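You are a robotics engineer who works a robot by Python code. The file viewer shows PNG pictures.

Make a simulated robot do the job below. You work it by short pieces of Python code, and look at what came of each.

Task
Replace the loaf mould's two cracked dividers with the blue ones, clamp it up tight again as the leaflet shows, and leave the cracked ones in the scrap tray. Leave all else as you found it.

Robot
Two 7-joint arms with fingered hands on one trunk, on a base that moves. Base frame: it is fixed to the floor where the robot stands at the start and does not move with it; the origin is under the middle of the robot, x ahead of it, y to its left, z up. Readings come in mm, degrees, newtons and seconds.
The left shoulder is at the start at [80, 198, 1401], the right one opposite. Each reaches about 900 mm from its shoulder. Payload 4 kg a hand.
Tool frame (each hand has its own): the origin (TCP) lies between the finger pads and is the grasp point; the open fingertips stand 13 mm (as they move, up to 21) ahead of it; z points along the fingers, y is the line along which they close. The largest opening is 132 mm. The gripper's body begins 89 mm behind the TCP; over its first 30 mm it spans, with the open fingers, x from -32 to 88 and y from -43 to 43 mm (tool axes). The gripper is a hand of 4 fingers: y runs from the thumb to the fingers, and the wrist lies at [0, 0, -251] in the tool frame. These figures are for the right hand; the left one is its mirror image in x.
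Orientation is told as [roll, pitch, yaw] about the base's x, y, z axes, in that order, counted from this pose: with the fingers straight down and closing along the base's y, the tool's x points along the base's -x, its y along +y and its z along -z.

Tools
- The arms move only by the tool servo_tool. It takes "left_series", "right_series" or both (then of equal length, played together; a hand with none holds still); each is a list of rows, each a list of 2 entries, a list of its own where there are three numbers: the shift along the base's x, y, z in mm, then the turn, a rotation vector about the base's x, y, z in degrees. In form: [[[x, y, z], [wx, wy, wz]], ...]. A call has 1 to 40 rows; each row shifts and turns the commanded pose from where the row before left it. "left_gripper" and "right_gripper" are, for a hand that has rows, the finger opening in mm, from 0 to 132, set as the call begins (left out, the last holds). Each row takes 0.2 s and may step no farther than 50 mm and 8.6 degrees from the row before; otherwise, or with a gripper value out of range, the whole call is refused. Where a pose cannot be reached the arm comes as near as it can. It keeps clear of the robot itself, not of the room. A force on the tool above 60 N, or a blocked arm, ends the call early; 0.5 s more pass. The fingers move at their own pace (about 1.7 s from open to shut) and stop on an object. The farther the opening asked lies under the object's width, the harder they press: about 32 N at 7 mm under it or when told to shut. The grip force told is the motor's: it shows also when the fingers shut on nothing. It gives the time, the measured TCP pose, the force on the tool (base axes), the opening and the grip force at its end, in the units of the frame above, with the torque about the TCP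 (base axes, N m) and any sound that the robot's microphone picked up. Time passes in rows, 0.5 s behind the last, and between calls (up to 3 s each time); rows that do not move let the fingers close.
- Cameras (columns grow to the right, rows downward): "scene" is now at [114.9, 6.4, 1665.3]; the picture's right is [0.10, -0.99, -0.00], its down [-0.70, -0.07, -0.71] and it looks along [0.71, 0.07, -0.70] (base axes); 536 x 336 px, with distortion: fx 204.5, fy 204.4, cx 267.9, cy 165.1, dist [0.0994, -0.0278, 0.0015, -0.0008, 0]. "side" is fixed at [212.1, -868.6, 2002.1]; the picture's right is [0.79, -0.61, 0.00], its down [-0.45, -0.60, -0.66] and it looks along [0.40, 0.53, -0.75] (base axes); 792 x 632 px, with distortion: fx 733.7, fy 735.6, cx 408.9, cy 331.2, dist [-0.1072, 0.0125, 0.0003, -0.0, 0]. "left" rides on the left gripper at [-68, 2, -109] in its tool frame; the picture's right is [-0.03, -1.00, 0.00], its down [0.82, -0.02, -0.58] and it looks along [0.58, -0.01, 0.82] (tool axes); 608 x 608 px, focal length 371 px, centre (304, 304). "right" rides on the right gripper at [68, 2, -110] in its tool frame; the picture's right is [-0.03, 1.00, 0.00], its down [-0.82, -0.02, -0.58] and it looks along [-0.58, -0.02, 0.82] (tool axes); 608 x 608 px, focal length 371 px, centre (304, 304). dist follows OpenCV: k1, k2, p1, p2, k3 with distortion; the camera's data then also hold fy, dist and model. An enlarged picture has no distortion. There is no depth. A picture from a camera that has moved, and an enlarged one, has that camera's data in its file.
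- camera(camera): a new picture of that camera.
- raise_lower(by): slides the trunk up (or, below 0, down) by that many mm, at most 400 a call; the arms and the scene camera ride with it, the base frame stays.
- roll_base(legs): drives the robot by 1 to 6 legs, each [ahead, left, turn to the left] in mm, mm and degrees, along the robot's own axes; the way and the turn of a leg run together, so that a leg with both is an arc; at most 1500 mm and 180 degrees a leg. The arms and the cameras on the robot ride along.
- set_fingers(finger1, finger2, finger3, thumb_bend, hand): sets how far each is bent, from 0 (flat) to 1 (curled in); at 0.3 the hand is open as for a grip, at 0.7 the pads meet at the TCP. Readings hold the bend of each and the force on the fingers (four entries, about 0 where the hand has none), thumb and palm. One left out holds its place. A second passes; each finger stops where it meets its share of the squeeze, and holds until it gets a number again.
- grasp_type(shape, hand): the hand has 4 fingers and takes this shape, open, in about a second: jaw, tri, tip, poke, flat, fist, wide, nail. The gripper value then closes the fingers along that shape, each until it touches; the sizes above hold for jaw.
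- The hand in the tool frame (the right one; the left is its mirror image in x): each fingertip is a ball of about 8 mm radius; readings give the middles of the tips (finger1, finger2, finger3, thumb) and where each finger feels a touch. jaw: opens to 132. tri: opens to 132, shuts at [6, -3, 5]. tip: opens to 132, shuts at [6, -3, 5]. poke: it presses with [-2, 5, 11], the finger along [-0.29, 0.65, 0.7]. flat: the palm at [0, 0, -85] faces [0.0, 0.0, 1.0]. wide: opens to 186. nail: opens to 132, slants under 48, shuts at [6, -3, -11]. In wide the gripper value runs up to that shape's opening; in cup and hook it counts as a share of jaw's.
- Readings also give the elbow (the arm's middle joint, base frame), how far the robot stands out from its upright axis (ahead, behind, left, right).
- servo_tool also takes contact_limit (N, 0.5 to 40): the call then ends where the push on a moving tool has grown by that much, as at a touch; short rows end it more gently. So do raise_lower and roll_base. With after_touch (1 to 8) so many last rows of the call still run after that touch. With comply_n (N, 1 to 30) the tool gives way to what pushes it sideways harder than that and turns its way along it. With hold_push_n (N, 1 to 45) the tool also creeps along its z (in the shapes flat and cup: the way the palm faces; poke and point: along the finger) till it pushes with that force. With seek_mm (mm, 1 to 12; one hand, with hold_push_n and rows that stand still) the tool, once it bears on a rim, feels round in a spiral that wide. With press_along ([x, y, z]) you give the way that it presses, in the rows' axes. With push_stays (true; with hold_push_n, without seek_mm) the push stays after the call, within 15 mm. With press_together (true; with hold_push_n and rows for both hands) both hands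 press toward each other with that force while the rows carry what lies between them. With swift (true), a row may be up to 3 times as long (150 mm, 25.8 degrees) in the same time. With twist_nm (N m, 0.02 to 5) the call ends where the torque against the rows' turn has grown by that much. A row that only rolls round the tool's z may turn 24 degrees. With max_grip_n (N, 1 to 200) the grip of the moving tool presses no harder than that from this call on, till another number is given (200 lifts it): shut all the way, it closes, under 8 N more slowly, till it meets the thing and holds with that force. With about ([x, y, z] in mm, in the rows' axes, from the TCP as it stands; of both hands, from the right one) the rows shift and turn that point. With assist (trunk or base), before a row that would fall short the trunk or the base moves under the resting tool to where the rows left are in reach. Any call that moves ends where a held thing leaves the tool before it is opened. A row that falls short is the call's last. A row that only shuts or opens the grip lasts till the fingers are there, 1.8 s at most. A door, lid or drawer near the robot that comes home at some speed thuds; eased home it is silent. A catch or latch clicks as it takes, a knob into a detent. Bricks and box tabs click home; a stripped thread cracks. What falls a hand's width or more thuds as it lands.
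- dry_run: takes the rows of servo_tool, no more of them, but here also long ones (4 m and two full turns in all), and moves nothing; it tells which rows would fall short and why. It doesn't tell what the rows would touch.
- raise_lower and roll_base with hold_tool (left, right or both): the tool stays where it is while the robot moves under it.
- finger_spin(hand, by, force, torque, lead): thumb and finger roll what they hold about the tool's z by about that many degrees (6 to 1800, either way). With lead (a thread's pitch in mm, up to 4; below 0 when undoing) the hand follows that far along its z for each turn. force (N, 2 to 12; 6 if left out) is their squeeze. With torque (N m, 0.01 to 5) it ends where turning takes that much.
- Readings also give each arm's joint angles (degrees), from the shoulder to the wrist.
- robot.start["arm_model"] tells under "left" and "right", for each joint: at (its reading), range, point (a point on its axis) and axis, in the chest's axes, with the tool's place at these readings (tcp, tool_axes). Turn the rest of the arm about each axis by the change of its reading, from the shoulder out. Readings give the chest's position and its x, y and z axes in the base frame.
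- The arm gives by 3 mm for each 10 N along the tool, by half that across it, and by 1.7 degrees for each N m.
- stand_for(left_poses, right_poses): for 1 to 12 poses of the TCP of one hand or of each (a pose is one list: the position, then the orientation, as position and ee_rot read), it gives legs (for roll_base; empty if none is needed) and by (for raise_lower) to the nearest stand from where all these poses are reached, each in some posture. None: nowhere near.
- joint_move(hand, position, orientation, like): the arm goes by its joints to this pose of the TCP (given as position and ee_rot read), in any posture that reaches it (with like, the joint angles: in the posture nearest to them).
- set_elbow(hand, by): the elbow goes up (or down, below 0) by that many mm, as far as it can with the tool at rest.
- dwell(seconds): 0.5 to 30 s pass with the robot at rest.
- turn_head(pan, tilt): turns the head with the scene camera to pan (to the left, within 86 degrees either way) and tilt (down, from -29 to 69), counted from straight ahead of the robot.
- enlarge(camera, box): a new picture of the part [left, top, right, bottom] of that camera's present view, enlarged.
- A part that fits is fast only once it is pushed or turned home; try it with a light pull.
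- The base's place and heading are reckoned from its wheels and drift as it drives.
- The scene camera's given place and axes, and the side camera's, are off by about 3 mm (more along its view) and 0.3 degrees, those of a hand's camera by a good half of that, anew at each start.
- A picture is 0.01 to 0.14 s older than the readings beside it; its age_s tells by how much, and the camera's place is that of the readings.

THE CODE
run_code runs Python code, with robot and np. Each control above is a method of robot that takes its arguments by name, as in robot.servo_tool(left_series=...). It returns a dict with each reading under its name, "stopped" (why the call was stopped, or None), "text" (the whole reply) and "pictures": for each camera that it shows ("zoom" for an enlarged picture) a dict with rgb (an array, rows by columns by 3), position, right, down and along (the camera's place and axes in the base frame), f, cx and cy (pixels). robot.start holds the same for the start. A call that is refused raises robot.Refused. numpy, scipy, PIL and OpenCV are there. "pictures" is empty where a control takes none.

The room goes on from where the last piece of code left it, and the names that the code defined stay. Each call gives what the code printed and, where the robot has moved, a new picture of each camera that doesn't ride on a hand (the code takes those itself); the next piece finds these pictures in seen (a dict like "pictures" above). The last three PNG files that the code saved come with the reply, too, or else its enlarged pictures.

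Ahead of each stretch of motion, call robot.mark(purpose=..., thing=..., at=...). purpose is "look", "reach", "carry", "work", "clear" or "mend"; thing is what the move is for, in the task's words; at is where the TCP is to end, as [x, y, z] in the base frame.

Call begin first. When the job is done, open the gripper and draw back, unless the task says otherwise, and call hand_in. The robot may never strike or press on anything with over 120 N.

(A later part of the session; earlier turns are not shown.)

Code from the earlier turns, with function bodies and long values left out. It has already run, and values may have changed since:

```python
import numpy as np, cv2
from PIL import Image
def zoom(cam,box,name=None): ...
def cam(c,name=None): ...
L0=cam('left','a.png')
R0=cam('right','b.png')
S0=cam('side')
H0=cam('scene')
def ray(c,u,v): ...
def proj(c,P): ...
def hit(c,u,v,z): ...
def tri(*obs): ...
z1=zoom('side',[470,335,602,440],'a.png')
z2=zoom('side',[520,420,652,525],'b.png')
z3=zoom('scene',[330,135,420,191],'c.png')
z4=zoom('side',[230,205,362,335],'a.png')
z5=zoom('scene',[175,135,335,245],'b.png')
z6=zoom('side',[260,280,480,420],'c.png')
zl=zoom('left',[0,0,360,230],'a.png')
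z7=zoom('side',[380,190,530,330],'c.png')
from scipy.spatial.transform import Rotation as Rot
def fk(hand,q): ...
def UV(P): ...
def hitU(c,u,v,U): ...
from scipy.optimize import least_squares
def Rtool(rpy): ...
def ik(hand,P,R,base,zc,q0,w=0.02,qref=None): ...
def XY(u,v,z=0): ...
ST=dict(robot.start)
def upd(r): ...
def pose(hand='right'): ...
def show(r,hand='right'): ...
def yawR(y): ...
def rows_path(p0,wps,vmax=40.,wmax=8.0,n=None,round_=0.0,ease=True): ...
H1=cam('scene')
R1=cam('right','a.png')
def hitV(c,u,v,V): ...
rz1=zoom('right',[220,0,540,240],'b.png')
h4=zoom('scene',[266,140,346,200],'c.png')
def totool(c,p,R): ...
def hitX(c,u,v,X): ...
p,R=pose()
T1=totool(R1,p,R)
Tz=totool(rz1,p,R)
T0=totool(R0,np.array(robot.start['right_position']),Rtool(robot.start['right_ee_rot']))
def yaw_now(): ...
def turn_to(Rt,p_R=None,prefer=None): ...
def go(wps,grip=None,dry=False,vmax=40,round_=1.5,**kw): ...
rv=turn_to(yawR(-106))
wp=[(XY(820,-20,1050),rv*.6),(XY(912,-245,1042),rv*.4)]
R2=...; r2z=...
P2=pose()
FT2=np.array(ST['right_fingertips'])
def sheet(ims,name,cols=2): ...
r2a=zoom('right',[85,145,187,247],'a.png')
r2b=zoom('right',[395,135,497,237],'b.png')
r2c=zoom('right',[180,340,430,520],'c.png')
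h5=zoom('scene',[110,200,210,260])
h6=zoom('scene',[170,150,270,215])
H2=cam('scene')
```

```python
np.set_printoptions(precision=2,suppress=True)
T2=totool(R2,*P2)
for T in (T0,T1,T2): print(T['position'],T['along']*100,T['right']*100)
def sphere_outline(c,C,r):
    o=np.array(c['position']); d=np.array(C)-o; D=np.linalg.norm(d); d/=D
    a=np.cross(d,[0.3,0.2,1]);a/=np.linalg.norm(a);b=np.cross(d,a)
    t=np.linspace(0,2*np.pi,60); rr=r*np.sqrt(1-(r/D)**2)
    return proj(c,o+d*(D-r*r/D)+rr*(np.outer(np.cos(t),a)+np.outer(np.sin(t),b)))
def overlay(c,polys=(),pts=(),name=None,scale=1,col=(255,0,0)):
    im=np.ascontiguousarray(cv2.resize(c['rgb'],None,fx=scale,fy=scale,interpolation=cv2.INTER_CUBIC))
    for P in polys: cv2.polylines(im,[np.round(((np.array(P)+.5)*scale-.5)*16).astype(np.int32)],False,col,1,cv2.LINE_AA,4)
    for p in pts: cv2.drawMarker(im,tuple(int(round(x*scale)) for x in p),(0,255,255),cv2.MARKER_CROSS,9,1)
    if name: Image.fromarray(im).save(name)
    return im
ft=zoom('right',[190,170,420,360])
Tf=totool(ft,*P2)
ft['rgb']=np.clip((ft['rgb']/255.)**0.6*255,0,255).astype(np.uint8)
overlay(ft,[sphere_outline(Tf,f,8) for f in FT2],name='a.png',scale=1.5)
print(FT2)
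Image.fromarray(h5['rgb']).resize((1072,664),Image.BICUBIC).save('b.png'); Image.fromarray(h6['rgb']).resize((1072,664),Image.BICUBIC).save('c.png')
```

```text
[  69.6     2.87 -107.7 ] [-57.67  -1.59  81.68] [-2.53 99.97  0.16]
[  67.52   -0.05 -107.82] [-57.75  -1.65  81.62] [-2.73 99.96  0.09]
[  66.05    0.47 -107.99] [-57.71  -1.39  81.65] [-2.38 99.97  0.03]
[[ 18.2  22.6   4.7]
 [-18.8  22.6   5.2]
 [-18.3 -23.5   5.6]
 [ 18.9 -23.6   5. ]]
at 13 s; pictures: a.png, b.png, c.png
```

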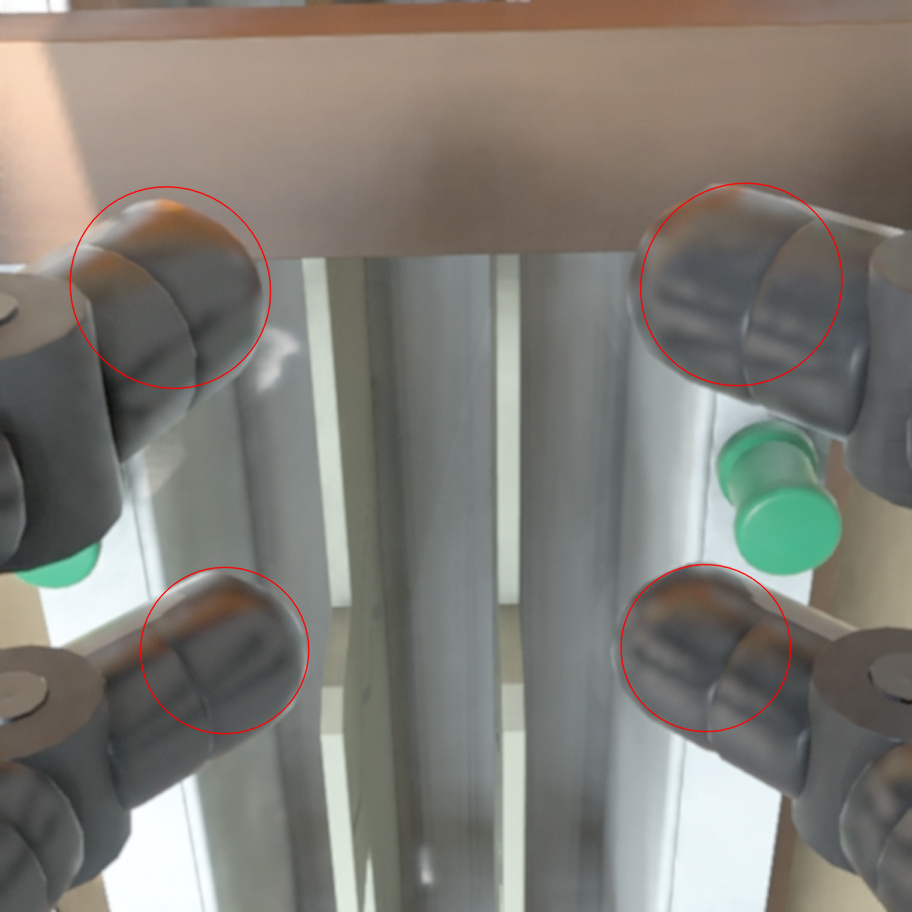

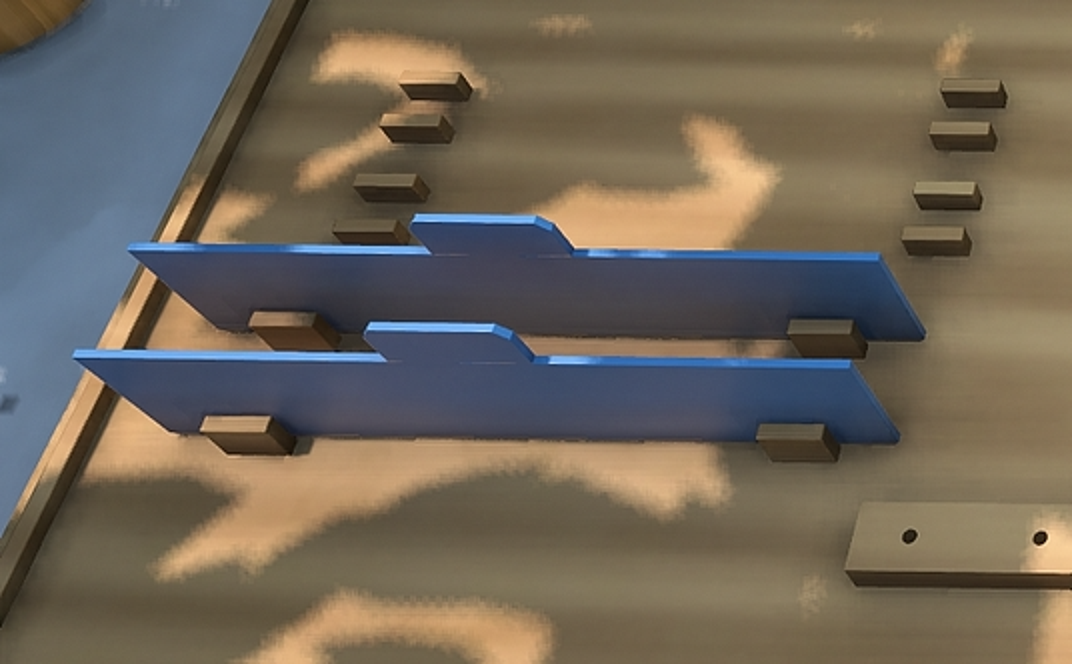

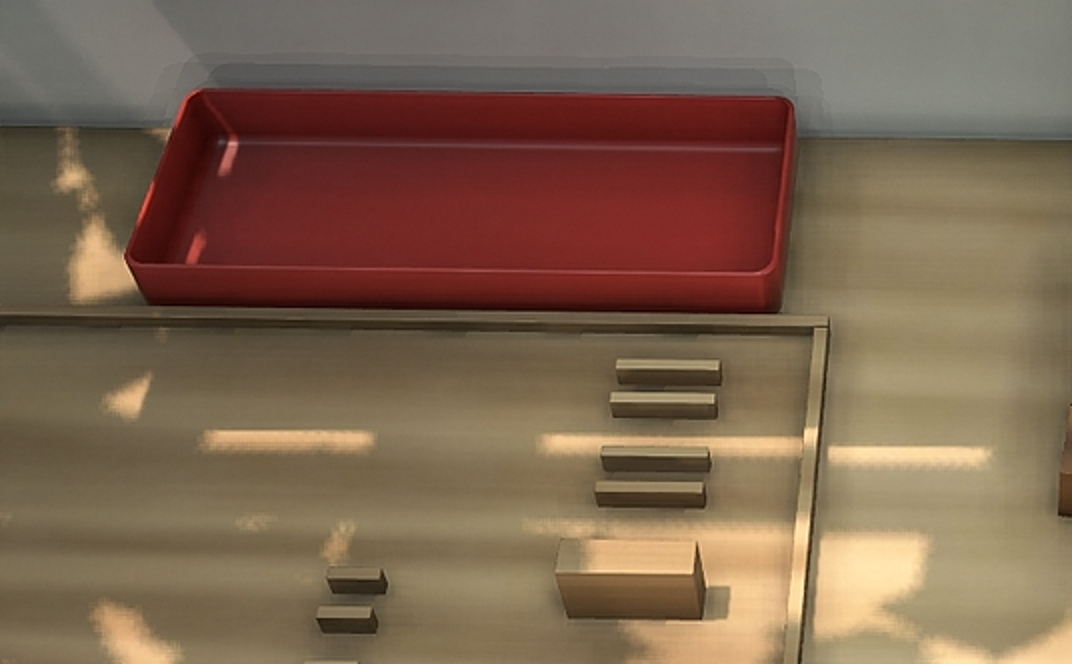

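```python
VIEWS={}; OBS=[]; TOBS=[]
def addview(name,c,kind,tool=None):
    VIEWS[name]=dict(kind=kind,pos=np.array(c['position'],float),R=np.array([c['right'],c['down'],c['along']],float).T,tool=tool)
def nrm(c,u,v):
    o,d=ray(c,u,v); R=np.array([c['right'],c['down'],c['along']],float).T; d=np.linalg.solve(R,d); return d[:2]/d[2]
def ob(pt,view,c,u,v,s=1.5): OBS.append((pt,view,nrm(c,u,v),s/c['f']))
addview('S',S0,'side'); addview('H0',H0,'scene0'); addview('H1',H1,'scene'); addview('H2',H2,'scene'); addview('L0',L0,'left')
addview('R1',R1,'right',(np.array([662.5,42.6,1050.5]),Rtool([0,-.1,-89.2]))); addview('R2',R2,'right',P2)
for pt,lst in {
 'FL':[('S',z1,533,119),('R2',r2b,317,340),('H1',h4,210,108),('H0',z3,181.5,113)],
 'NL':[('S',z1,123,250),('R2',r2a,296,321),('H1',h4,199,233)],
 'FR':[('S',z2,582,134),('R2',r2c,514,370),('H0',z3,441,176)],
 'NR':[('S',z2,151,292),('R2',r2c,80,377)],
 'bLnl':[('R2',r2a,104,106),('S',z1,57,254)],'bLnr':[('R2',r2a,207,435),('S',z1,96,317)],'bLfr':[('R2',r2b,431,452),('S',z1,590,156)],
 'bRnl':[('R2',r2c,29,325),('S',z2,74,292)],'bRnr':[('R2',r2c,45,373),('S',z2,119,365)],'bRfl':[('R2',r2c,565,319),('S',z2,597,102)],'bRfr':[('R2',r2c,557,366),('S',z2,646,174)],
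 'oLf':[('R2',r2z,426,28),('S',z1,340,31),('H1',h4,134,136),('H0',z3,98,128)],'oLn':[('R2',r2z,96,37),('S',z1,129,96)],
 'pFL':[('R2',r2z,437,479),('S',z1,556,268),('H1',h4,267,135),('H0',z3,240,146)],'pFR':[('R2',r2c,468,254),('S',z1,733,531),('H0',z3,371,179)],'pNR':[('R2',r2c,118,259),('S',z2,122,132)],
 'h1':[('L0',zl,274,208),('S',z6,107,243),('R1',rz1,58.5,191),('H2',h5,455,268)],
 'h2':[('L0',zl,347,221),('S',z6,139,295),('R1',rz1,53.5,322),('H2',h5,520,269)],
 'h4':[('L0',zl,489,246),('S',z6,208,407),('R1',rz1,45.5,521),('H0',z5,380,253)],
 'B1r':[('L0',zl,207,141),('S',z4,417,460),('R1',rz1,171,173),('H2',h5,424.5,182)],
 'B2r':[('L0',zl,198,49),('S',z4,505,424),('R1',rz1,310,192),('H2',h5,439,128)],
 'B1l':[('S',z4,182,98),('H2',h5,37,177)],'B2l':[('S',z4,262,70),('H2',h5,65,123)],
 'B1rb':[('L0',zl,249,129),('S',z4,439,568),('H2',h5,449,220)],'B2rb':[('L0',zl,244,48),('S',z4,523,534),('H2',h5,462,168)],
 'B1tl':[('S',z4,267,200),('H2',h5,185,163)],'B1tr':[('S',z4,302,256),('H2',h5,248,163)],
 'B2tl':[('S',z4,350,169),('H2',h5,208,109)],'B2tr':[('S',z4,387,223),('H2',h5,269,109.5)],
 'leafTL':[('S',z6,503,227),('H0',z3,100,207),('H1',h4,96,276)],
 'boardFR':[('S',z6,765,241),('H2',h6,414.5,159)],
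 'trayNR':[('S',z7,460,541),('H2',h6,386,135)],'trayFR':[('S',z7,663,450),('H2',h6,395,50)],'trayFL':[('S',z7,322,87),('H2',h6,98,45)],'trayNL':[('S',z7,133,155),('H2',h6,63,130)],
 }.items():
    for vw,c,u,v in lst: ob(pt,vw,c,u,v,2.0 if not pt.startswith('tray') else 4)
for P,(u,v) in [((18.2,23,5),(732,286)),((-18.2,23,5),(699,651)),((-18.2,-23,5),(220,653)),((18.2,-23,5),(164,292))]:
    TOBS.append((np.array(P,float),nrm(ft,u/1.5,v/1.5),2.5/ft['f']))
Rm0=np.mean([np.array([T['right'],T['down'],T['along']]).T for T in (T0,T1,T2)],0); Rm0=Rot.from_matrix(Rm0).as_matrix(); Cm0=np.array([67.5,1.5,-108.5])
def BA(verbose=True):
    global PT,CAMFIX,MOUNT
    names=sorted({o[0] for o in OBS}); vn=list(VIEWS)
    X0=[]
    for n in names:
        A=np.zeros((3,3));b=np.zeros(3)
        for pt,vw,xy,s in OBS:
            if pt==n:
                V=VIEWS[vw]; d=V['R']@np.r_[xy,1]; d/=np.linalg.norm(d); M=np.eye(3)-np.outer(d,d); A+=M;b+=M@V['pos']
        X0.append(np.linalg.solve(A+1e-9*np.eye(3),b))
    nv=len(vn)
    def cams(x):
        m=x[:6]; sc=x[6:12]; out={}
        Rm=Rot.from_rotvec(np.radians(m[3:])).as_matrix()@Rm0; Cm=Cm0+m[:3]
        for i,n in enumerate(vn):
            V=VIEWS[n]; e=x[12+6*i:18+6*i]; dR=Rot.from_rotvec(np.radians(e[3:])).as_matrix()
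            if V['kind']=='right':
                p,R=V['tool']; R=dR@R; out[n]=(p+e[:3]+R@Cm,R@Rm)
            elif V['kind'].startswith('scene'):
                out[n]=(V['pos']+e[:3]+sc[:3],dR@Rot.from_rotvec(np.radians(sc[3:])).as_matrix()@V['R'])
            else: out[n]=(V['pos']+e[:3],dR@V['R'])
        return out,(Cm,Rm)
    sig={'right':[.5,.5,.5,.12,.12,.12],'side':[5,5,5,.4,.4,.4],'scene':[1.5,1.5,1.5,.15,.15,.15],'scene0':[4,4,4,.4,.4,.4],'left':[4,4,3,.3,.3,.4]}
    sv=np.r_[[1.5,1.5,1.5,.2,.2,.2],[4,4,4,.35,.35,.35],np.concatenate([sig[VIEWS[n]['kind']] for n in vn])]
    idx={n:i for i,n in enumerate(names)}
    def f(x):
        C,(Cm,Rm)=cams(x); Xs=x[12+6*nv:].reshape(-1,3); r=[x[:12+6*nv]/sv]
        for pt,vw,xy,s in OBS:
            p,R=C[vw]; d=R.T@(Xs[idx[pt]]-p); r.append((d[:2]/d[2]-xy)/s)
        for P,xy,s in TOBS:
            d=Rm.T@(P-Cm); r.append((d[:2]/d[2]-xy)/s)
        return np.concatenate(r)
    s=least_squares(f,np.r_[np.zeros(12+6*nv),np.ravel(X0)],loss='soft_l1',f_scale=2,x_scale='jac')
    PT={n:s.x[12+6*nv:].reshape(-1,3)[i] for n,i in idx.items()}; CAMFIX,MOUNT=cams(s.x)
    if verbose:
        print('mount',s.x[:6],'scene',s.x[6:12])
        for i,n in enumerate(vn): print(n,s.x[12+6*i:18+6*i])
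        res=s.fun[12+6*nv:].reshape(-1,2)
        print('big residuals',[(o[0],o[1],np.round(r,1)) for o,r in zip(OBS,res) if np.abs(r).max()>1.8],res[len(OBS):].ravel())
BA()
for n,P in PT.items(): print(n,P,UV(P)[:2])
```

```text
mount [-1.45  0.31  0.95  0.08 -0.03 -0.01] scene [ 1.44 -1.63  1.36 -0.3  -0.42  0.03]
S [ 2.01 -0.26 -4.64  0.14  0.23 -0.27]
H0 [ 0.48 -0.21  0.51 -0.1  -0.1  -0.09]
H1 [ 0.   -0.11  0.11 -0.02 -0.05  0.02]
H2 [ 0.13 -0.08  0.   -0.02 -0.01 -0.  ]
L0 [ 3.11 -1.01  1.36 -0.08 -0.16  0.04]
R1 [-0.14  0.07 -0.03  0.02  0.02 -0.02]
R2 [ 0.05 -0.03  0.01 -0.03 -0.01 -0.02]
big residuals [] [-0.06 -0.33  0.12 -1.52 -0.48  0.35  0.52  1.51]
B1l [703.54 351.98 927.67] [650.81 441.94]
B1r [665.77  86.67 927.42] [648.46 173.96]
B1rb [667.62  87.54 858.28] [650.17 175.07]
B1tl [687.46 240.23 952.5 ] [649.65 329.05]
B1tr [679.85 196.57 955.55] [647.88 284.76]
B2l [742.25 344.66 929.42] [690.15 439.8 ]
B2r [705.64  81.29 927.82] [688.69 173.9 ]
B2rb [707.56  81.94 858.25] [690.51 174.8 ]
B2tl [726.21 233.8  953.94] [688.91 327.79]
B2tr [718.98 190.52 956.77] [687.46 283.93]
FL [ 933.44 -370.45  989.49] [ 974.23 -243.74]
FR [ 876.61 -561.06  989.41] [ 943.11 -440.19]
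NL [ 802.32 -332.16  989.86] [ 839.2  -223.13]
NR [ 747.48 -523.93  989.55] [ 810.21 -420.47]
bLfr [ 943.83 -386.47  979.88] [ 986.66 -258.25]
bLnl [ 791.94 -315.71  979.46] [ 826.74 -208.2 ]
bLnr [ 784.91 -340.11  980.11] [ 822.99 -233.31]
bRfl [ 894.73 -553.71  979.99] [ 960.1  -430.52]
bRfr [ 888.26 -577.97  979.54] [ 956.9  -455.41]
bRnl [ 735.96 -507.64  979.74] [ 796.63 -405.85]
bRnr [ 729.47 -531.52  980.36] [ 793.36 -430.37]
boardFR [ 929.66 -149.07  863.69] [941.21 -24.81]
h1 [625.89  76.09 872.01] [610.33 158.2 ]
h2 [619.49  30.66 872.56] [609.99 112.32]
h4 [606.74 -60.34 872.56] [609.39  20.44]
leafTL [ 683.17 -230.02 1115.71] [ 707.59 -137.64]
oLf [ 919.55 -302.56  977.86] [ 951.48 -178.28]
oLn [ 850.67 -282.29  977.86] [ 880.53 -167.3 ]
pFL [ 901.05 -412.39  984.78] [ 947.68 -289.6 ]
pFR [ 872.94 -508.27  985.07] [ 932.49 -388.35]
pNR [ 779.25 -480.87  985.45] [ 836.   -373.59]
trayFL [1097.14  167.53  893.86] [1065.35  311.17]
trayFR [1053.22 -138.95  894.75] [1062.34    1.56]
trayNL [988.79 188.59 889.72] [955.16 317.71]
trayNR [ 940.92 -123.64  893.14] [949.01   1.89]
at 13 s; pictures: none, as the robot has not moved
```

```python
def fixc(c,view):
    d=dict(c); p,R=CAMFIX[view]; d['position']=p; d['right'],d['down'],d['along']=R.T; return d
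def hitP(c,u,v,P0,n):
    o,d=ray(c,u,v); return o+d*((np.array(P0)-o)@n)/(d@n)
a=(PT['FL']-PT['FR']+PT['NL']-PT['NR']); a[2]=0; mL=a/np.linalg.norm(a); mS=np.array([mL[1],-mL[0],0]); 
print('mould axis',mL,np.degrees(np.arctan2(mL[1],mL[0])))
MC=(PT['FL']+PT['FR']+PT['NL']+PT['NR'])/4
def MM(P): d=np.array(P)-MC; return np.array([d@mL,d@mS,P[2]])
def Mp(l,s,z): P=MC+l*mL+s*mS; P[2]=z; return P
for n in PT:
    if n[0] in 'FNbop' and n!='boardFR': print(n,MM(PT[n]))
c=fixc(r2a,'R2')
print('wing inner face outline NL')
for uv in [(330,195),(275,97),(215,97),(208,140),(228,195),(303,232)]:
    P=hitP(c,*uv,PT['NL']+1.5*mS,mS); print(MM(P)-MM(PT['NL'])*[1,1,0])
for uv in [(347,393),(326,480),(325,545),(340,572),(388,490)]:
    P=hitP(c,*uv,PT['NL']+1.5*mS,mS); print(MM(P)-MM(PT['NL'])*[1,1,0])
c=fixc(r2b,'R2'); print('FL')
for uv in [(278,210),(320,113),(378,112),(383,150),(368,210),(305,250)]:
    P=hitP(c,*uv,PT['FL']-1.5*mS,mS); print(MM(P)-MM(PT['FL'])*[1,1,0])
print('hub top', [MM(hit(fixc(r2a,'R2'),*uv,988.5))-MM(PT['NL']) for uv in [(217,295),(390,335),(280,233),(325,395)]])
print('dividers', [MM(hit(fixc(ft,'R2'),u/1.5,v/1.5,965))[:2] for u,v in [(303,262),(326,262),(497,258),(520,258),(331,600),(350,600),(499,600),(519,600)]])
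s1=zoom('side',[520,490,600,570],'a.png'); s2=zoom('side',[490,370,610,470],'b.png'); r2d=zoom('right',[240,270,360,430],'c.png')
```

```text
mould axis [0.28 0.96 0.  ] 73.72065826076853
FL [ 99.59  68.3  989.49]
FR [-99.31  67.18 989.41]
NL [ 99.58 -68.3  989.86]
NR [-99.87 -67.18 989.55]
bLfr [ 87.12  82.77 979.88]
bLnl [112.47 -82.87 979.46]
bLnr [ 87.08 -82.78 980.11]
bRfl [-87.18  82.51 979.99]
bRfr [-112.27   83.11  979.54]
bRnl [-87.46 -82.81 979.74]
bRnr [-112.19  -82.34  980.36]
oLf [160.87  35.93 977.86]
oLn [161.02 -35.86 977.86]
pFL [ 50.25  48.97 984.78]
pFR [-49.66  48.86 985.07]
pNR [-49.63 -48.76 985.45]
wing inner face outline NL
[  6.77   1.5  981.93]
[ 14.94   1.5  986.41]
[ 17.16   1.5  995.19]
[ 15.09   1.5  997.9 ]
[ 11.33   1.5  997.42]
[  5.9    1.5  987.97]
[ -6.17   1.5  988.23]
[-10.04   1.5  995.52]
[-13.83   1.5  998.6 ]
[-16.51   1.5  997.56]
[-15.01   1.5  985.93]
FL
[  6.83  -1.5  980.74]
[ 14.79  -1.5  985.5 ]
[ 17.31  -1.5  995.98]
[ 15.46  -1.5  998.16]
[ 11.52  -1.5  997.76]
[  5.96  -1.5  987.76]
hub top [array([ 1.6 , -5.91, -1.36]), array([-1.67,  6.05, -1.36]), array([ 6.02,  0.06, -1.36]), array([-6.19, -0.08, -1.36])]
dividers [array([ 80.55, -14.19]), array([ 80.49, -11.17]), array([80.57, 11.25]), array([80.51, 14.25]), array([ 26.56, -14.29]), array([ 26.5 , -11.39]), array([26.05, 11.29]), array([25.99, 14.33])]
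at 13 s; pictures: a.png, b.png, c.png
```

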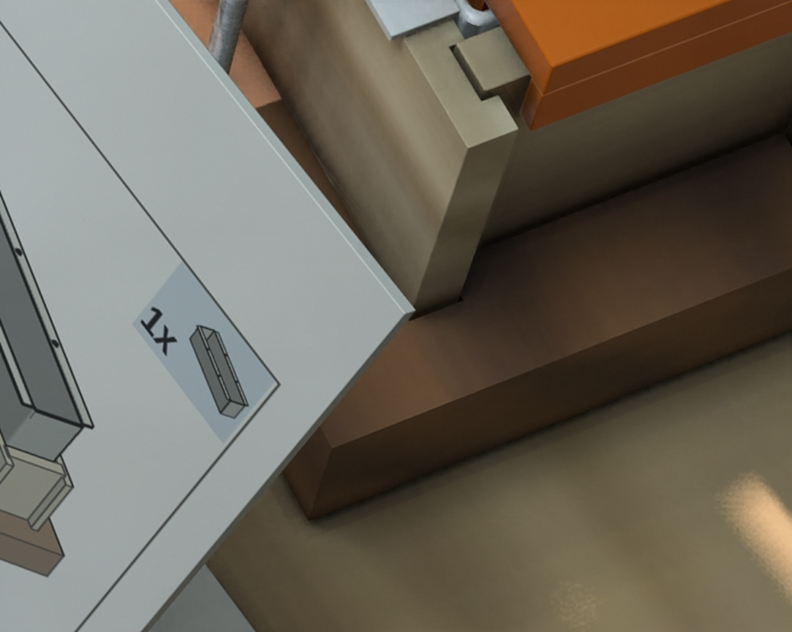

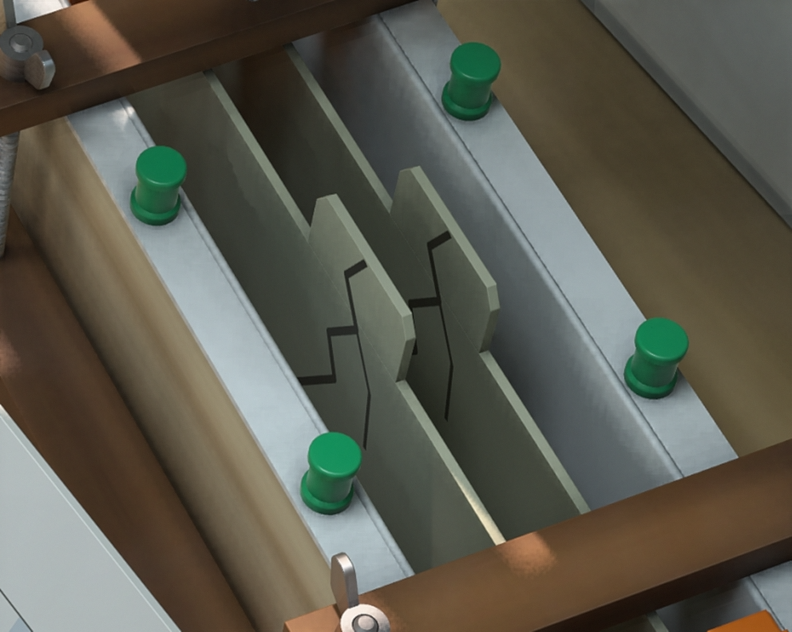

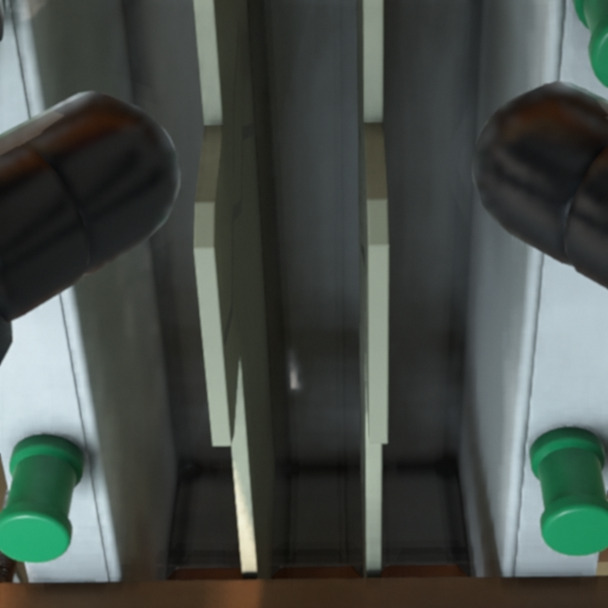

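```python
print('leaflet TR',UV(hit(fixc(s1,'S'),413,311,1115.7)))
print('table z', [UV(hitP(fixc(s1,'S'),311,518,Mp(l,0,0),mL)) for l in (-185,-190)], MM(hit(fixc(s1,'S'),311,518,853)))
YA=73.72-180; YB=73.72
def hcam(box=None,name=None):
    c=zoom('right',box,name) if box else cam('right',name)
    p,R=pose(); d=dict(c); d['position']=p+R@MOUNT[0]; d['right'],d['down'],d['along']=(R@MOUNT[1]).T; d['tool']=(p,R); d['given']=np.array(c['position'])
    return d
def tcam(c):
    d=dict(c); d['position']=MOUNT[0]; d['right'],d['down'],d['along']=MOUNT[1].T; return d
rv=turn_to(yawR(YA))
tgt=Mp(99.6,68.0,999.5)
wp=[(Mp(99.6,68,1030),rv),(tgt,(0,0,0))]
if go(wp,dry=True,vmax=20):
    robot.mark(purpose='reach',thing='far left wing nut',at=list(tgt))
    go(wp,vmax=20,round_=.7)
    print(MM(pose()[0]))
    g1=hcam([200,170,410,380],'a.png'); R3=hcam(None,'b.png')
```

```text
leaflet TR [ 714.39 -556.58 1115.7 ]
table z [array([ 780.09, -501.99,  855.67]), array([ 774.36, -506.18,  870.11])] [-184.07  -83.72  853.  ]
every row is in reach
t 15.3 stop: None | p [932.2, -369.6, 999.1] rot [0.0, 0.1, -106.1] F [-0.1, -1.1, 0.8] M [-0.05, -0.02, 0.01] w 30.0 g 0.1
   q [51.8, 39.0, 17.1, 46.3, 134.4, 128.0, 139.2] elbow [626.4, -309.5, 1222.2] chest [183.8, -160.0, 1417.4]
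[100.06  66.87 999.1 ]
at 15 s; pictures: scene, side, a.png, b.png
```

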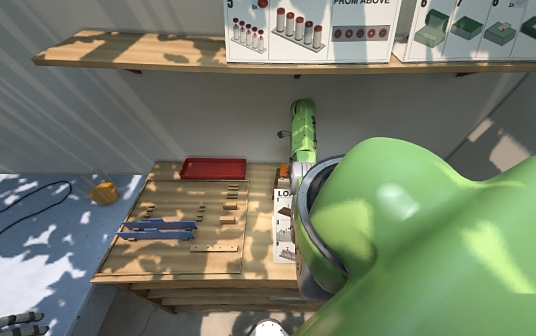

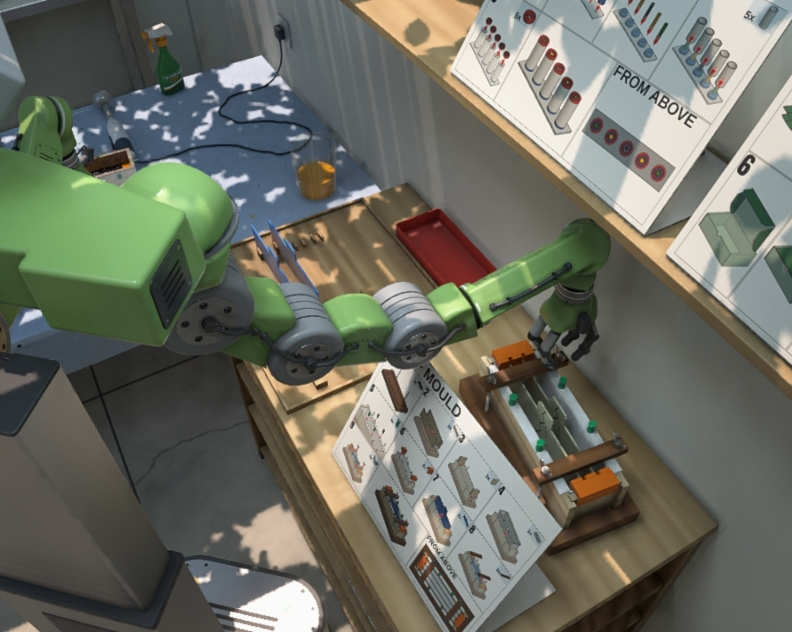

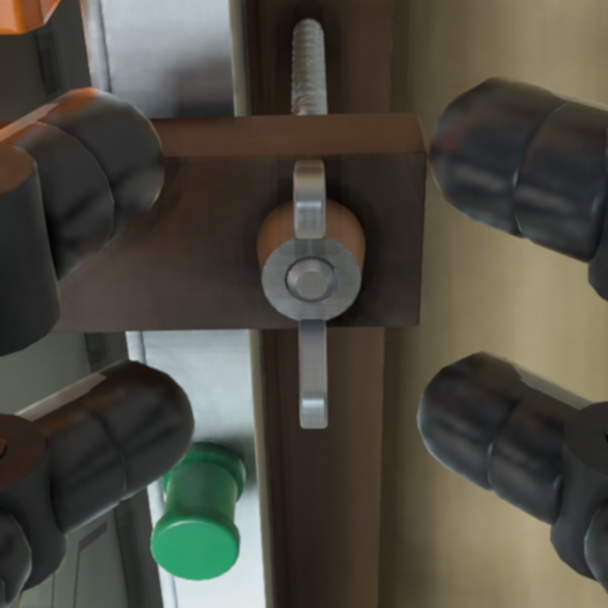

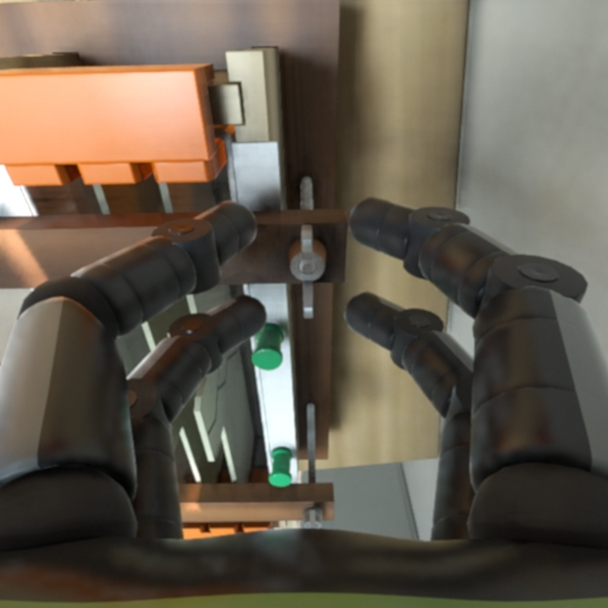

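```python
def addhand(name,c): addview(name,c,'right',c['tool'])
addhand('R3',g1)
ob('FL','R3',g1,311,283,2); ob('bLfr','R3',g1,418,325,2); ob('pFL','R3',g1,195,547,2); ob('bLfl','R3',g1,426,152,2); ob('bLfl','R2',r2b,510,112,2)
ob('oLf','R3',R3,213,65,1); ob('pFR','R3',R3,280,478,1)
BA()
for n in ('FL','NL','FR','NR','bLfr','bLfl','pFL'): print(n,MM(PT[n]))
p,R=pose(); print('nut in tool',R.T@(PT['FL']-p))
T=tcam(g1)
def hitZ(c,u,v,Z):
    o,d=ray(c,u,v); return o+d*(Z-o[2])/d[2]
for Z in (8.5,9.5,10.5): print('stud tip',hitZ(T,311,283,Z),'wing tips',hitZ(T,310,175,Z-7),hitZ(T,314,426,Z-7.5))
gz=zoom('side',[500,290,620,390],'a.png')
```

```text
mount [-1.57  0.35  0.96  0.12  0.01 -0.05] scene [ 1.44 -1.33  1.86 -0.33 -0.36  0.01]
S [ 0.81  0.79 -2.81  0.06  0.27 -0.36]
H0 [ 0.38  0.12  0.8  -0.12 -0.06 -0.06]
H1 [-0.05 -0.06  0.12 -0.02 -0.04  0.03]
H2 [ 0.19 -0.14  0.03 -0.02 -0.01 -0.02]
L0 [ 3.13 -1.34  1.32 -0.1  -0.16  0.01]
R1 [-0.11  0.07 -0.04  0.02  0.02 -0.02]
R2 [-0.02 -0.36 -0.28 -0.01 -0.03 -0.08]
R3 [0.05 0.32 0.28 0.   0.03 0.09]
big residuals [('oLf', 'R2', array([ 5.7, -0.8])), ('oLf', 'S', array([2.1, 2.7])), ('oLf', 'R3', array([-2.6,  0.2]))] [ 0.   -0.3   0.11 -1.41 -0.56  0.34  0.51  1.4 ]
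FL [ 99.26  68.21 989.18]
NL [ 99.15 -68.5  989.12]
FR [-100.11   67.23  988.49]
NR [-100.54  -67.4   988.75]
bLfr [ 86.64  82.87 979.18]
bLfl [112.48  82.56 979.66]
pFL [ 49.51  49.05 984.05]
nut in tool [-0.82  1.33  9.92]
stud tip [-0.18  1.09  8.5 ] wing tips [17.3   1.29  1.5 ] [-16.7    1.12   1.  ]
stud tip [-0.75  1.09  9.5 ] wing tips [16.86  1.28  2.5 ] [-17.46   1.12   2.  ]
stud tip [-1.32  1.08 10.5 ] wing tips [16.41  1.28  3.5 ] [-18.22   1.11   3.  ]
at 15 s; pictures: a.png
```

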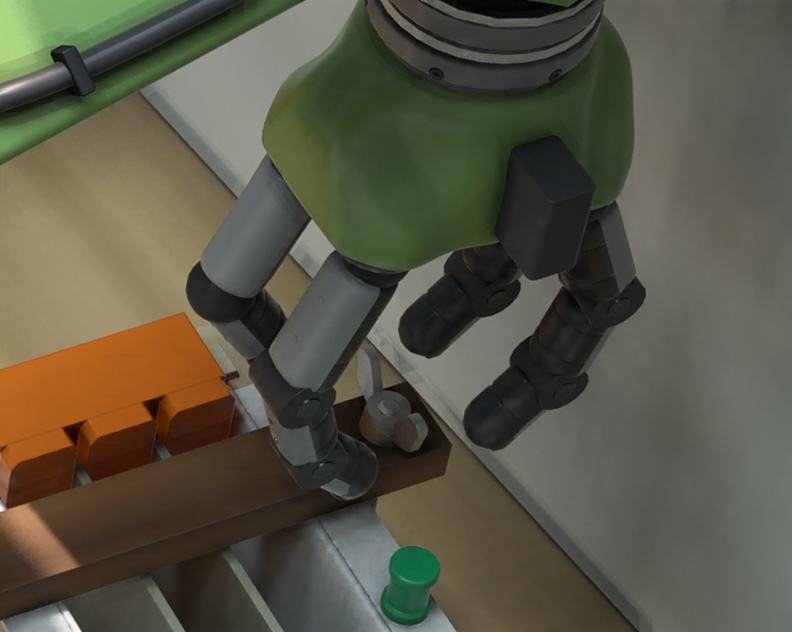

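```python
OBS[:]=[o for o in OBS if not(o[0]=='oLf' and o[1]=='R3')]
BA(False)
Z3=[0.,0.,0.]
def L(a): return [float(x) for x in a]
def srv(rows,grip=None,quiet=False,**kw):
    if grip is not None: kw['right_gripper']=grip
    r=robot.servo_tool(right_series=[[L(a),L(b)] for a,b in rows],**kw)
    if quiet: upd(r); return r
    return show(r)
p,R=pose()
robot.mark(purpose='work',thing='far left wing nut',at=L(p+R@np.array([-.8,1.1,0])))
r=srv([(R@np.array([-.8,1.1,0]),Z3),(Z3,Z3),(Z3,Z3),(Z3,Z3)],grip=0)
print(r['text'])
g2=hcam([200,170,410,380],'a.png')
```

```text
t 16.6 stop: None | p [933.6, -371.0, 999.4] rot [0.0, 0.1, -106.1] F [-0.3, -0.3, 1.1] M [0.02, -0.01, -0.03] w 1.6 g 0.0
   q [51.9, 39.6, 16.6, 45.8, 134.7, 127.5, 139.4] elbow [627.9, -312.0, 1225.1] chest [183.7, -160.0, 1417.5]
clock: 16.6
left_position: [378.2, 404.7, 1061.7]
left_ee_rot: [0.1, 0.2, 40.5]
left_ft_force: [-0.5, -0.4, -0.1]
left_mean force: [0.14, -0.05, 0.03]
left_moment: [-0.01, -0.01, 0.0]
left_width: 131.9
left_grasp_force: 0.1
left_shape: jaw
left_bend: [0.3, 0.3, 0.3, 0.3]
left_finger forces: [0.0, 0.1, 0.0, 0.1, 0.0, 0.1]
left_fingertips: [[-18.2, 73.5, 4.6], [17.8, 74.6, 4.8], [17.9, -74.5, 4.5], [-17.4, -74.2, 5.1]]
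left_joint angles: [13.5, -6.7, 79.3, 39.1, 121.8, 145.5, -161.6]
left_elbow: [201.5, 165.7, 1235.7]
right_position: [933.6, -371.0, 999.4]
right_ee_rot: [0.0, 0.1, -106.1]
right_ft_force: [-0.3, -0.3, 1.1]
right_mean force: [0.17, 0.17, -0.13]
right_moment: [0.02, -0.01, -0.03]
right_width: 1.6
right_grasp_force: 0.0
right_shape: jaw
right_bend: [0.7, 0.7, 0.69, 0.68]
right_finger forces: [0.9, 0.6, 1.4, 0.0, 0.2, 0.1]
right_fingertips: [[17.7, 7.2, 5.7], [-18.5, 8.4, 6.8], [-18.2, -9.3, 5.8], [17.8, -10.7, 5.2]]
right_touch: [[17.9, 0.8, 6.6], [-16.2, 0.9, 5.1], [-16.9, -2.4, 4.8], -]
right_joint angles: [51.9, 39.6, 16.6, 45.8, 134.7, 127.5, 139.4]
right_elbow: [627.9, -312.0, 1225.1]
right joints allow a turn about the tool's z of: [30.0, -320.0]
trunk travel left (down, up): [-825.0, 15.0]
robot x, y, heading: [178.9, -161.6, 40.6]
stands out: [614.0, 275.0, 384.0, 706.0]
chest position: [183.7, -160.0, 1417.5]
chest axes: [[0.7603, 0.6496, -0.0023], [-0.6496, 0.7603, 0.0011], [0.0025, 0.0006, 1.0]]
head pan, tilt: [-48.1, 48.0]
at 17 s; pictures: scene, side, a.png
```

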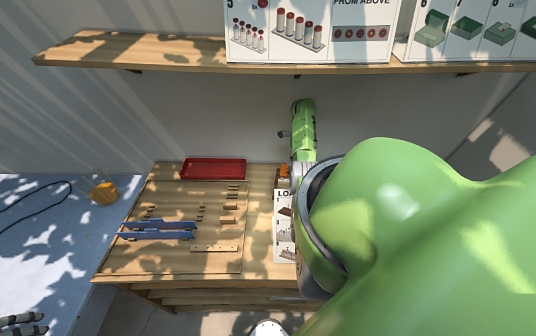

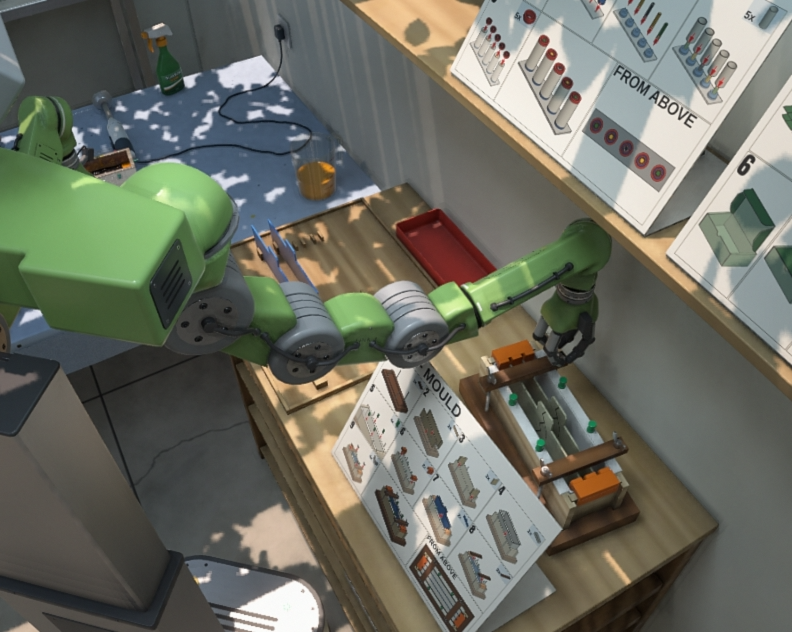

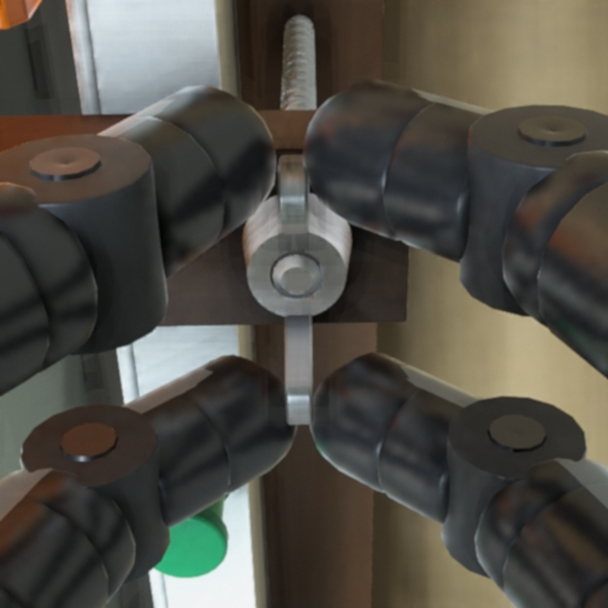

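```python
def fing(r): print('   ff',r['right_finger forces'],'tips',r['right_fingertips'],'touch',r.get('right_touch'), [l for l in r['text'].split('\n') if 'sound' in l.lower() or 'heard' in l.lower()])
r=srv([(Z3,Z3),(Z3,(0,0,2)),(Z3,(0,0,3))],twist_nm=1.2); fing(r)
g3=hcam([200,170,410,380])
r=srv([(Z3,(0,0,3)),(Z3,(0,0,4))],twist_nm=1.2); fing(r)
g4=hcam([200,170,410,380])
sheet([g3['rgb'],g4['rgb']],'a.png')
```

```text
t 17.7 stop: None | p [933.0, -373.0, 998.3] rot [0.0, 0.0, -101.3] F [2.1, -4.4, 0.2] M [0.12, -0.07, -0.07] w 0.0 g 31.8
   q [51.9, 39.2, 17.1, 45.6, 134.8, 127.1, 134.7] elbow [630.1, -313.7, 1224.8] chest [184.5, -161.6, 1416.4]
   ff [32.7, 0.0, 0.0, 0.0, 30.7, 0.1] tips [[18.1, 6.6, 4.6], [-18.0, 1.7, 3.6], [-18.5, -4.2, 4.3], [20.3, -6.5, 4.5]] touch [[18.8, 1.9, 4.7], None, None, [19.8, -1.4, 4.0]] []
t 18.4 stop: None | p [935.3, -373.9, 998.2] rot [-0.2, 0.2, -94.4] F [0.7, -6.3, 0.0] M [0.08, -0.06, -0.08] w 0.0 g 32.4
   q [52.0, 39.3, 17.5, 44.8, 135.2, 126.8, 128.1] elbow [629.5, -312.7, 1227.0] chest [184.5, -161.8, 1416.4]
   ff [32.7, 0.1, 0.0, 0.1, 30.7, 0.0] tips [[18.1, 6.6, 4.6], [-18.0, 1.7, 3.6], [-18.5, -4.2, 4.3], [20.3, -6.5, 4.5]] touch [[19.6, 2.2, 4.9], None, None, [18.9, -1.9, 4.0]] []
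at 18 s; pictures: scene, side, a.png
```

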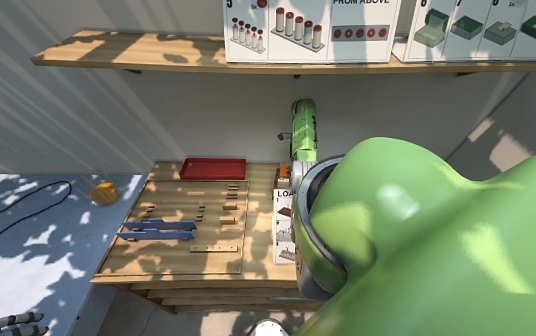

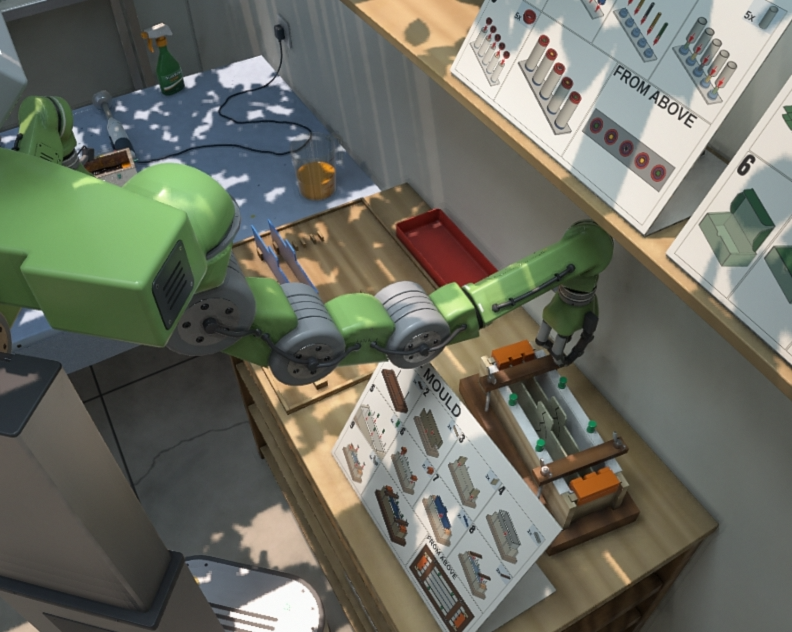

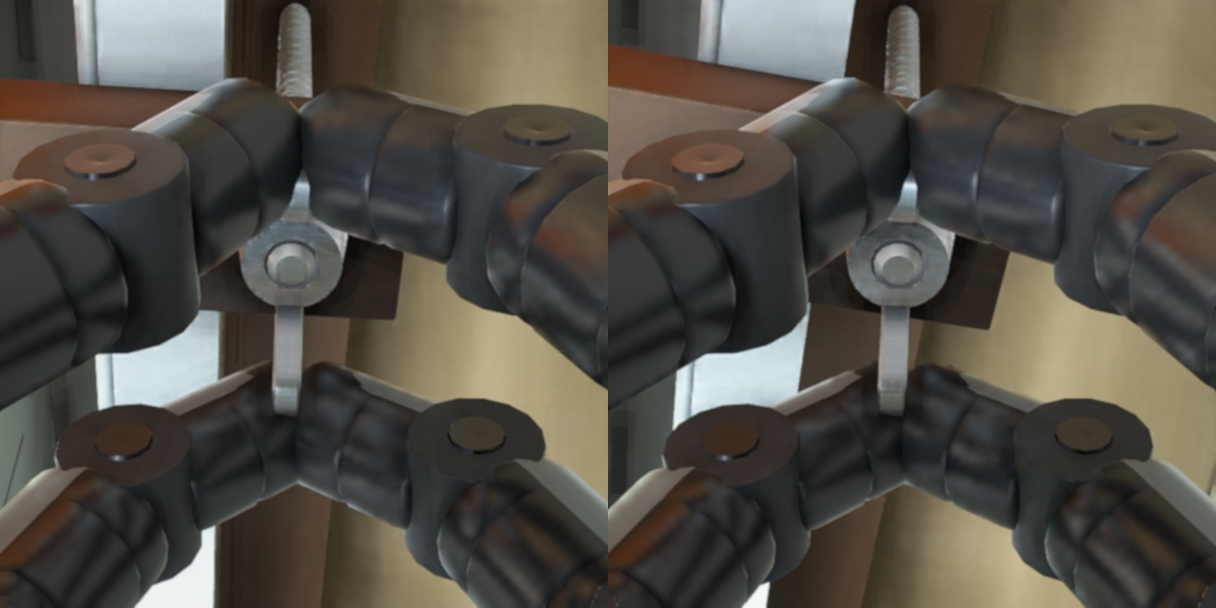

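```python
r=srv([(Z3,Z3),(Z3,Z3),(Z3,Z3),(Z3,Z3)],grip=1.0,max_grip_n=10); fing(r); print(r['right_mean force'],MM(pose()[0]))
g3=hcam([200,170,410,380],'a.png')
```

```text
t 19.7 stop: None | p [935.0, -373.2, 999.9] rot [-0.1, 0.2, -94.3] F [1.4, -4.9, -0.3] M [0.06, -0.07, -0.02] w 0.0 g 10.0
   q [52.0, 39.4, 17.6, 44.7, 135.2, 126.8, 128.0] elbow [630.8, -314.4, 1225.0] chest [184.3, -161.7, 1416.4]
   ff [11.7, 0.0, 0.0, 0.0, 9.4, 0.0] tips [[18.6, 6.9, 5.4], [-18.4, 3.7, 4.1], [-18.1, -5.2, 4.3], [19.0, -7.3, 5.1]] touch [[18.6, 0.9, 4.9], None, None, [18.8, -2.3, 5.3]] []
[1.65, -4.88, -0.15] [ 97.39  70.57 999.9 ]
at 20 s; pictures: scene, side, a.png
```

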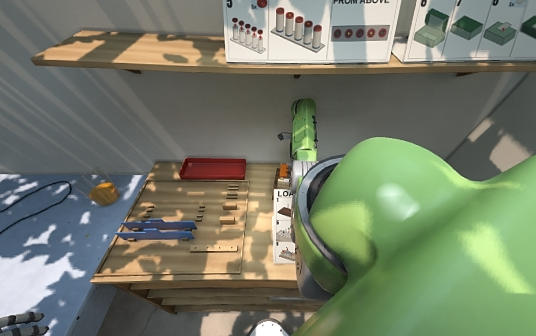

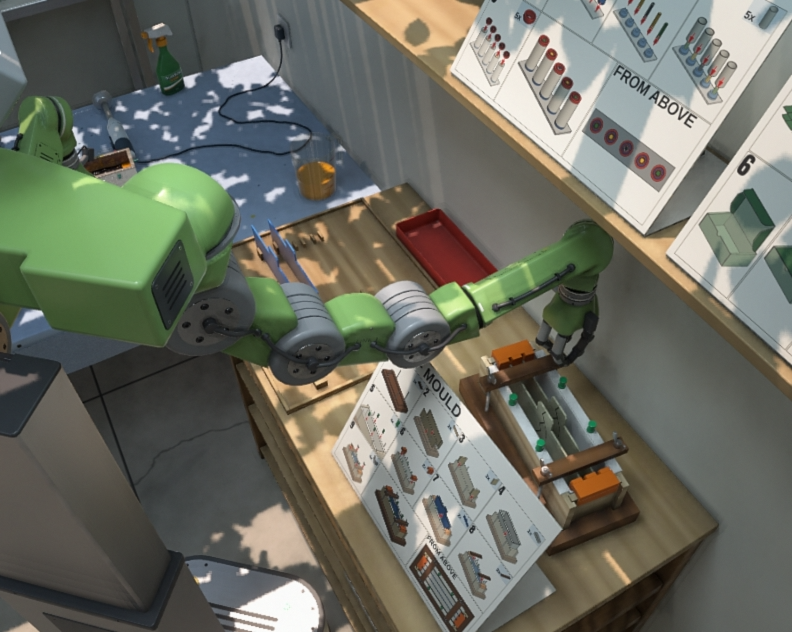

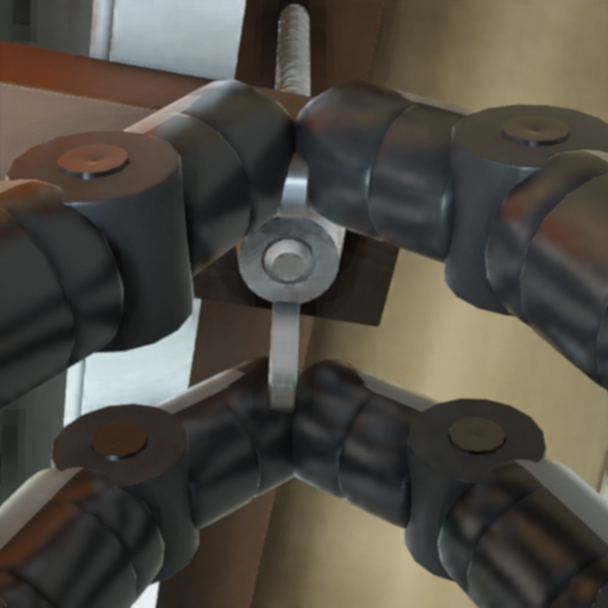

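```python
r=srv([(Z3,Z3),(Z3,Z3),(Z3,Z3),(Z3,Z3),(Z3,Z3)],grip=3.0); fing(r); print(r['right_mean force'],MM(pose()[0]))
g3=hcam([200,170,410,380],'a.png')
```

```text
t 21.6 stop: None | p [933.5, -372.0, 998.4] rot [-0.2, 0.1, -94.3] F [-1.2, -2.3, -1.5] M [0.02, -0.01, -0.03] w 1.9 g 0.0
   q [51.9, 39.4, 17.6, 44.6, 135.0, 127.1, 127.9] elbow [630.1, -309.8, 1224.7] chest [183.6, -161.4, 1417.1]
   ff [0.9, 0.6, 2.9, 0.1, 0.4, 0.1] tips [[17.6, 9.8, 4.6], [-18.2, 5.8, 3.9], [-18.3, -9.4, 4.6], [18.5, -8.3, 5.5]] touch [[18.4, 2.7, 5.7], [-15.6, -0.6, 3.9], [-15.9, -3.4, 5.2], [18.2, -1.6, 5.3]] []
[0.02, -3.39, -0.97] [ 98.12  68.79 998.4 ]
at 22 s; pictures: scene, side, a.png
```

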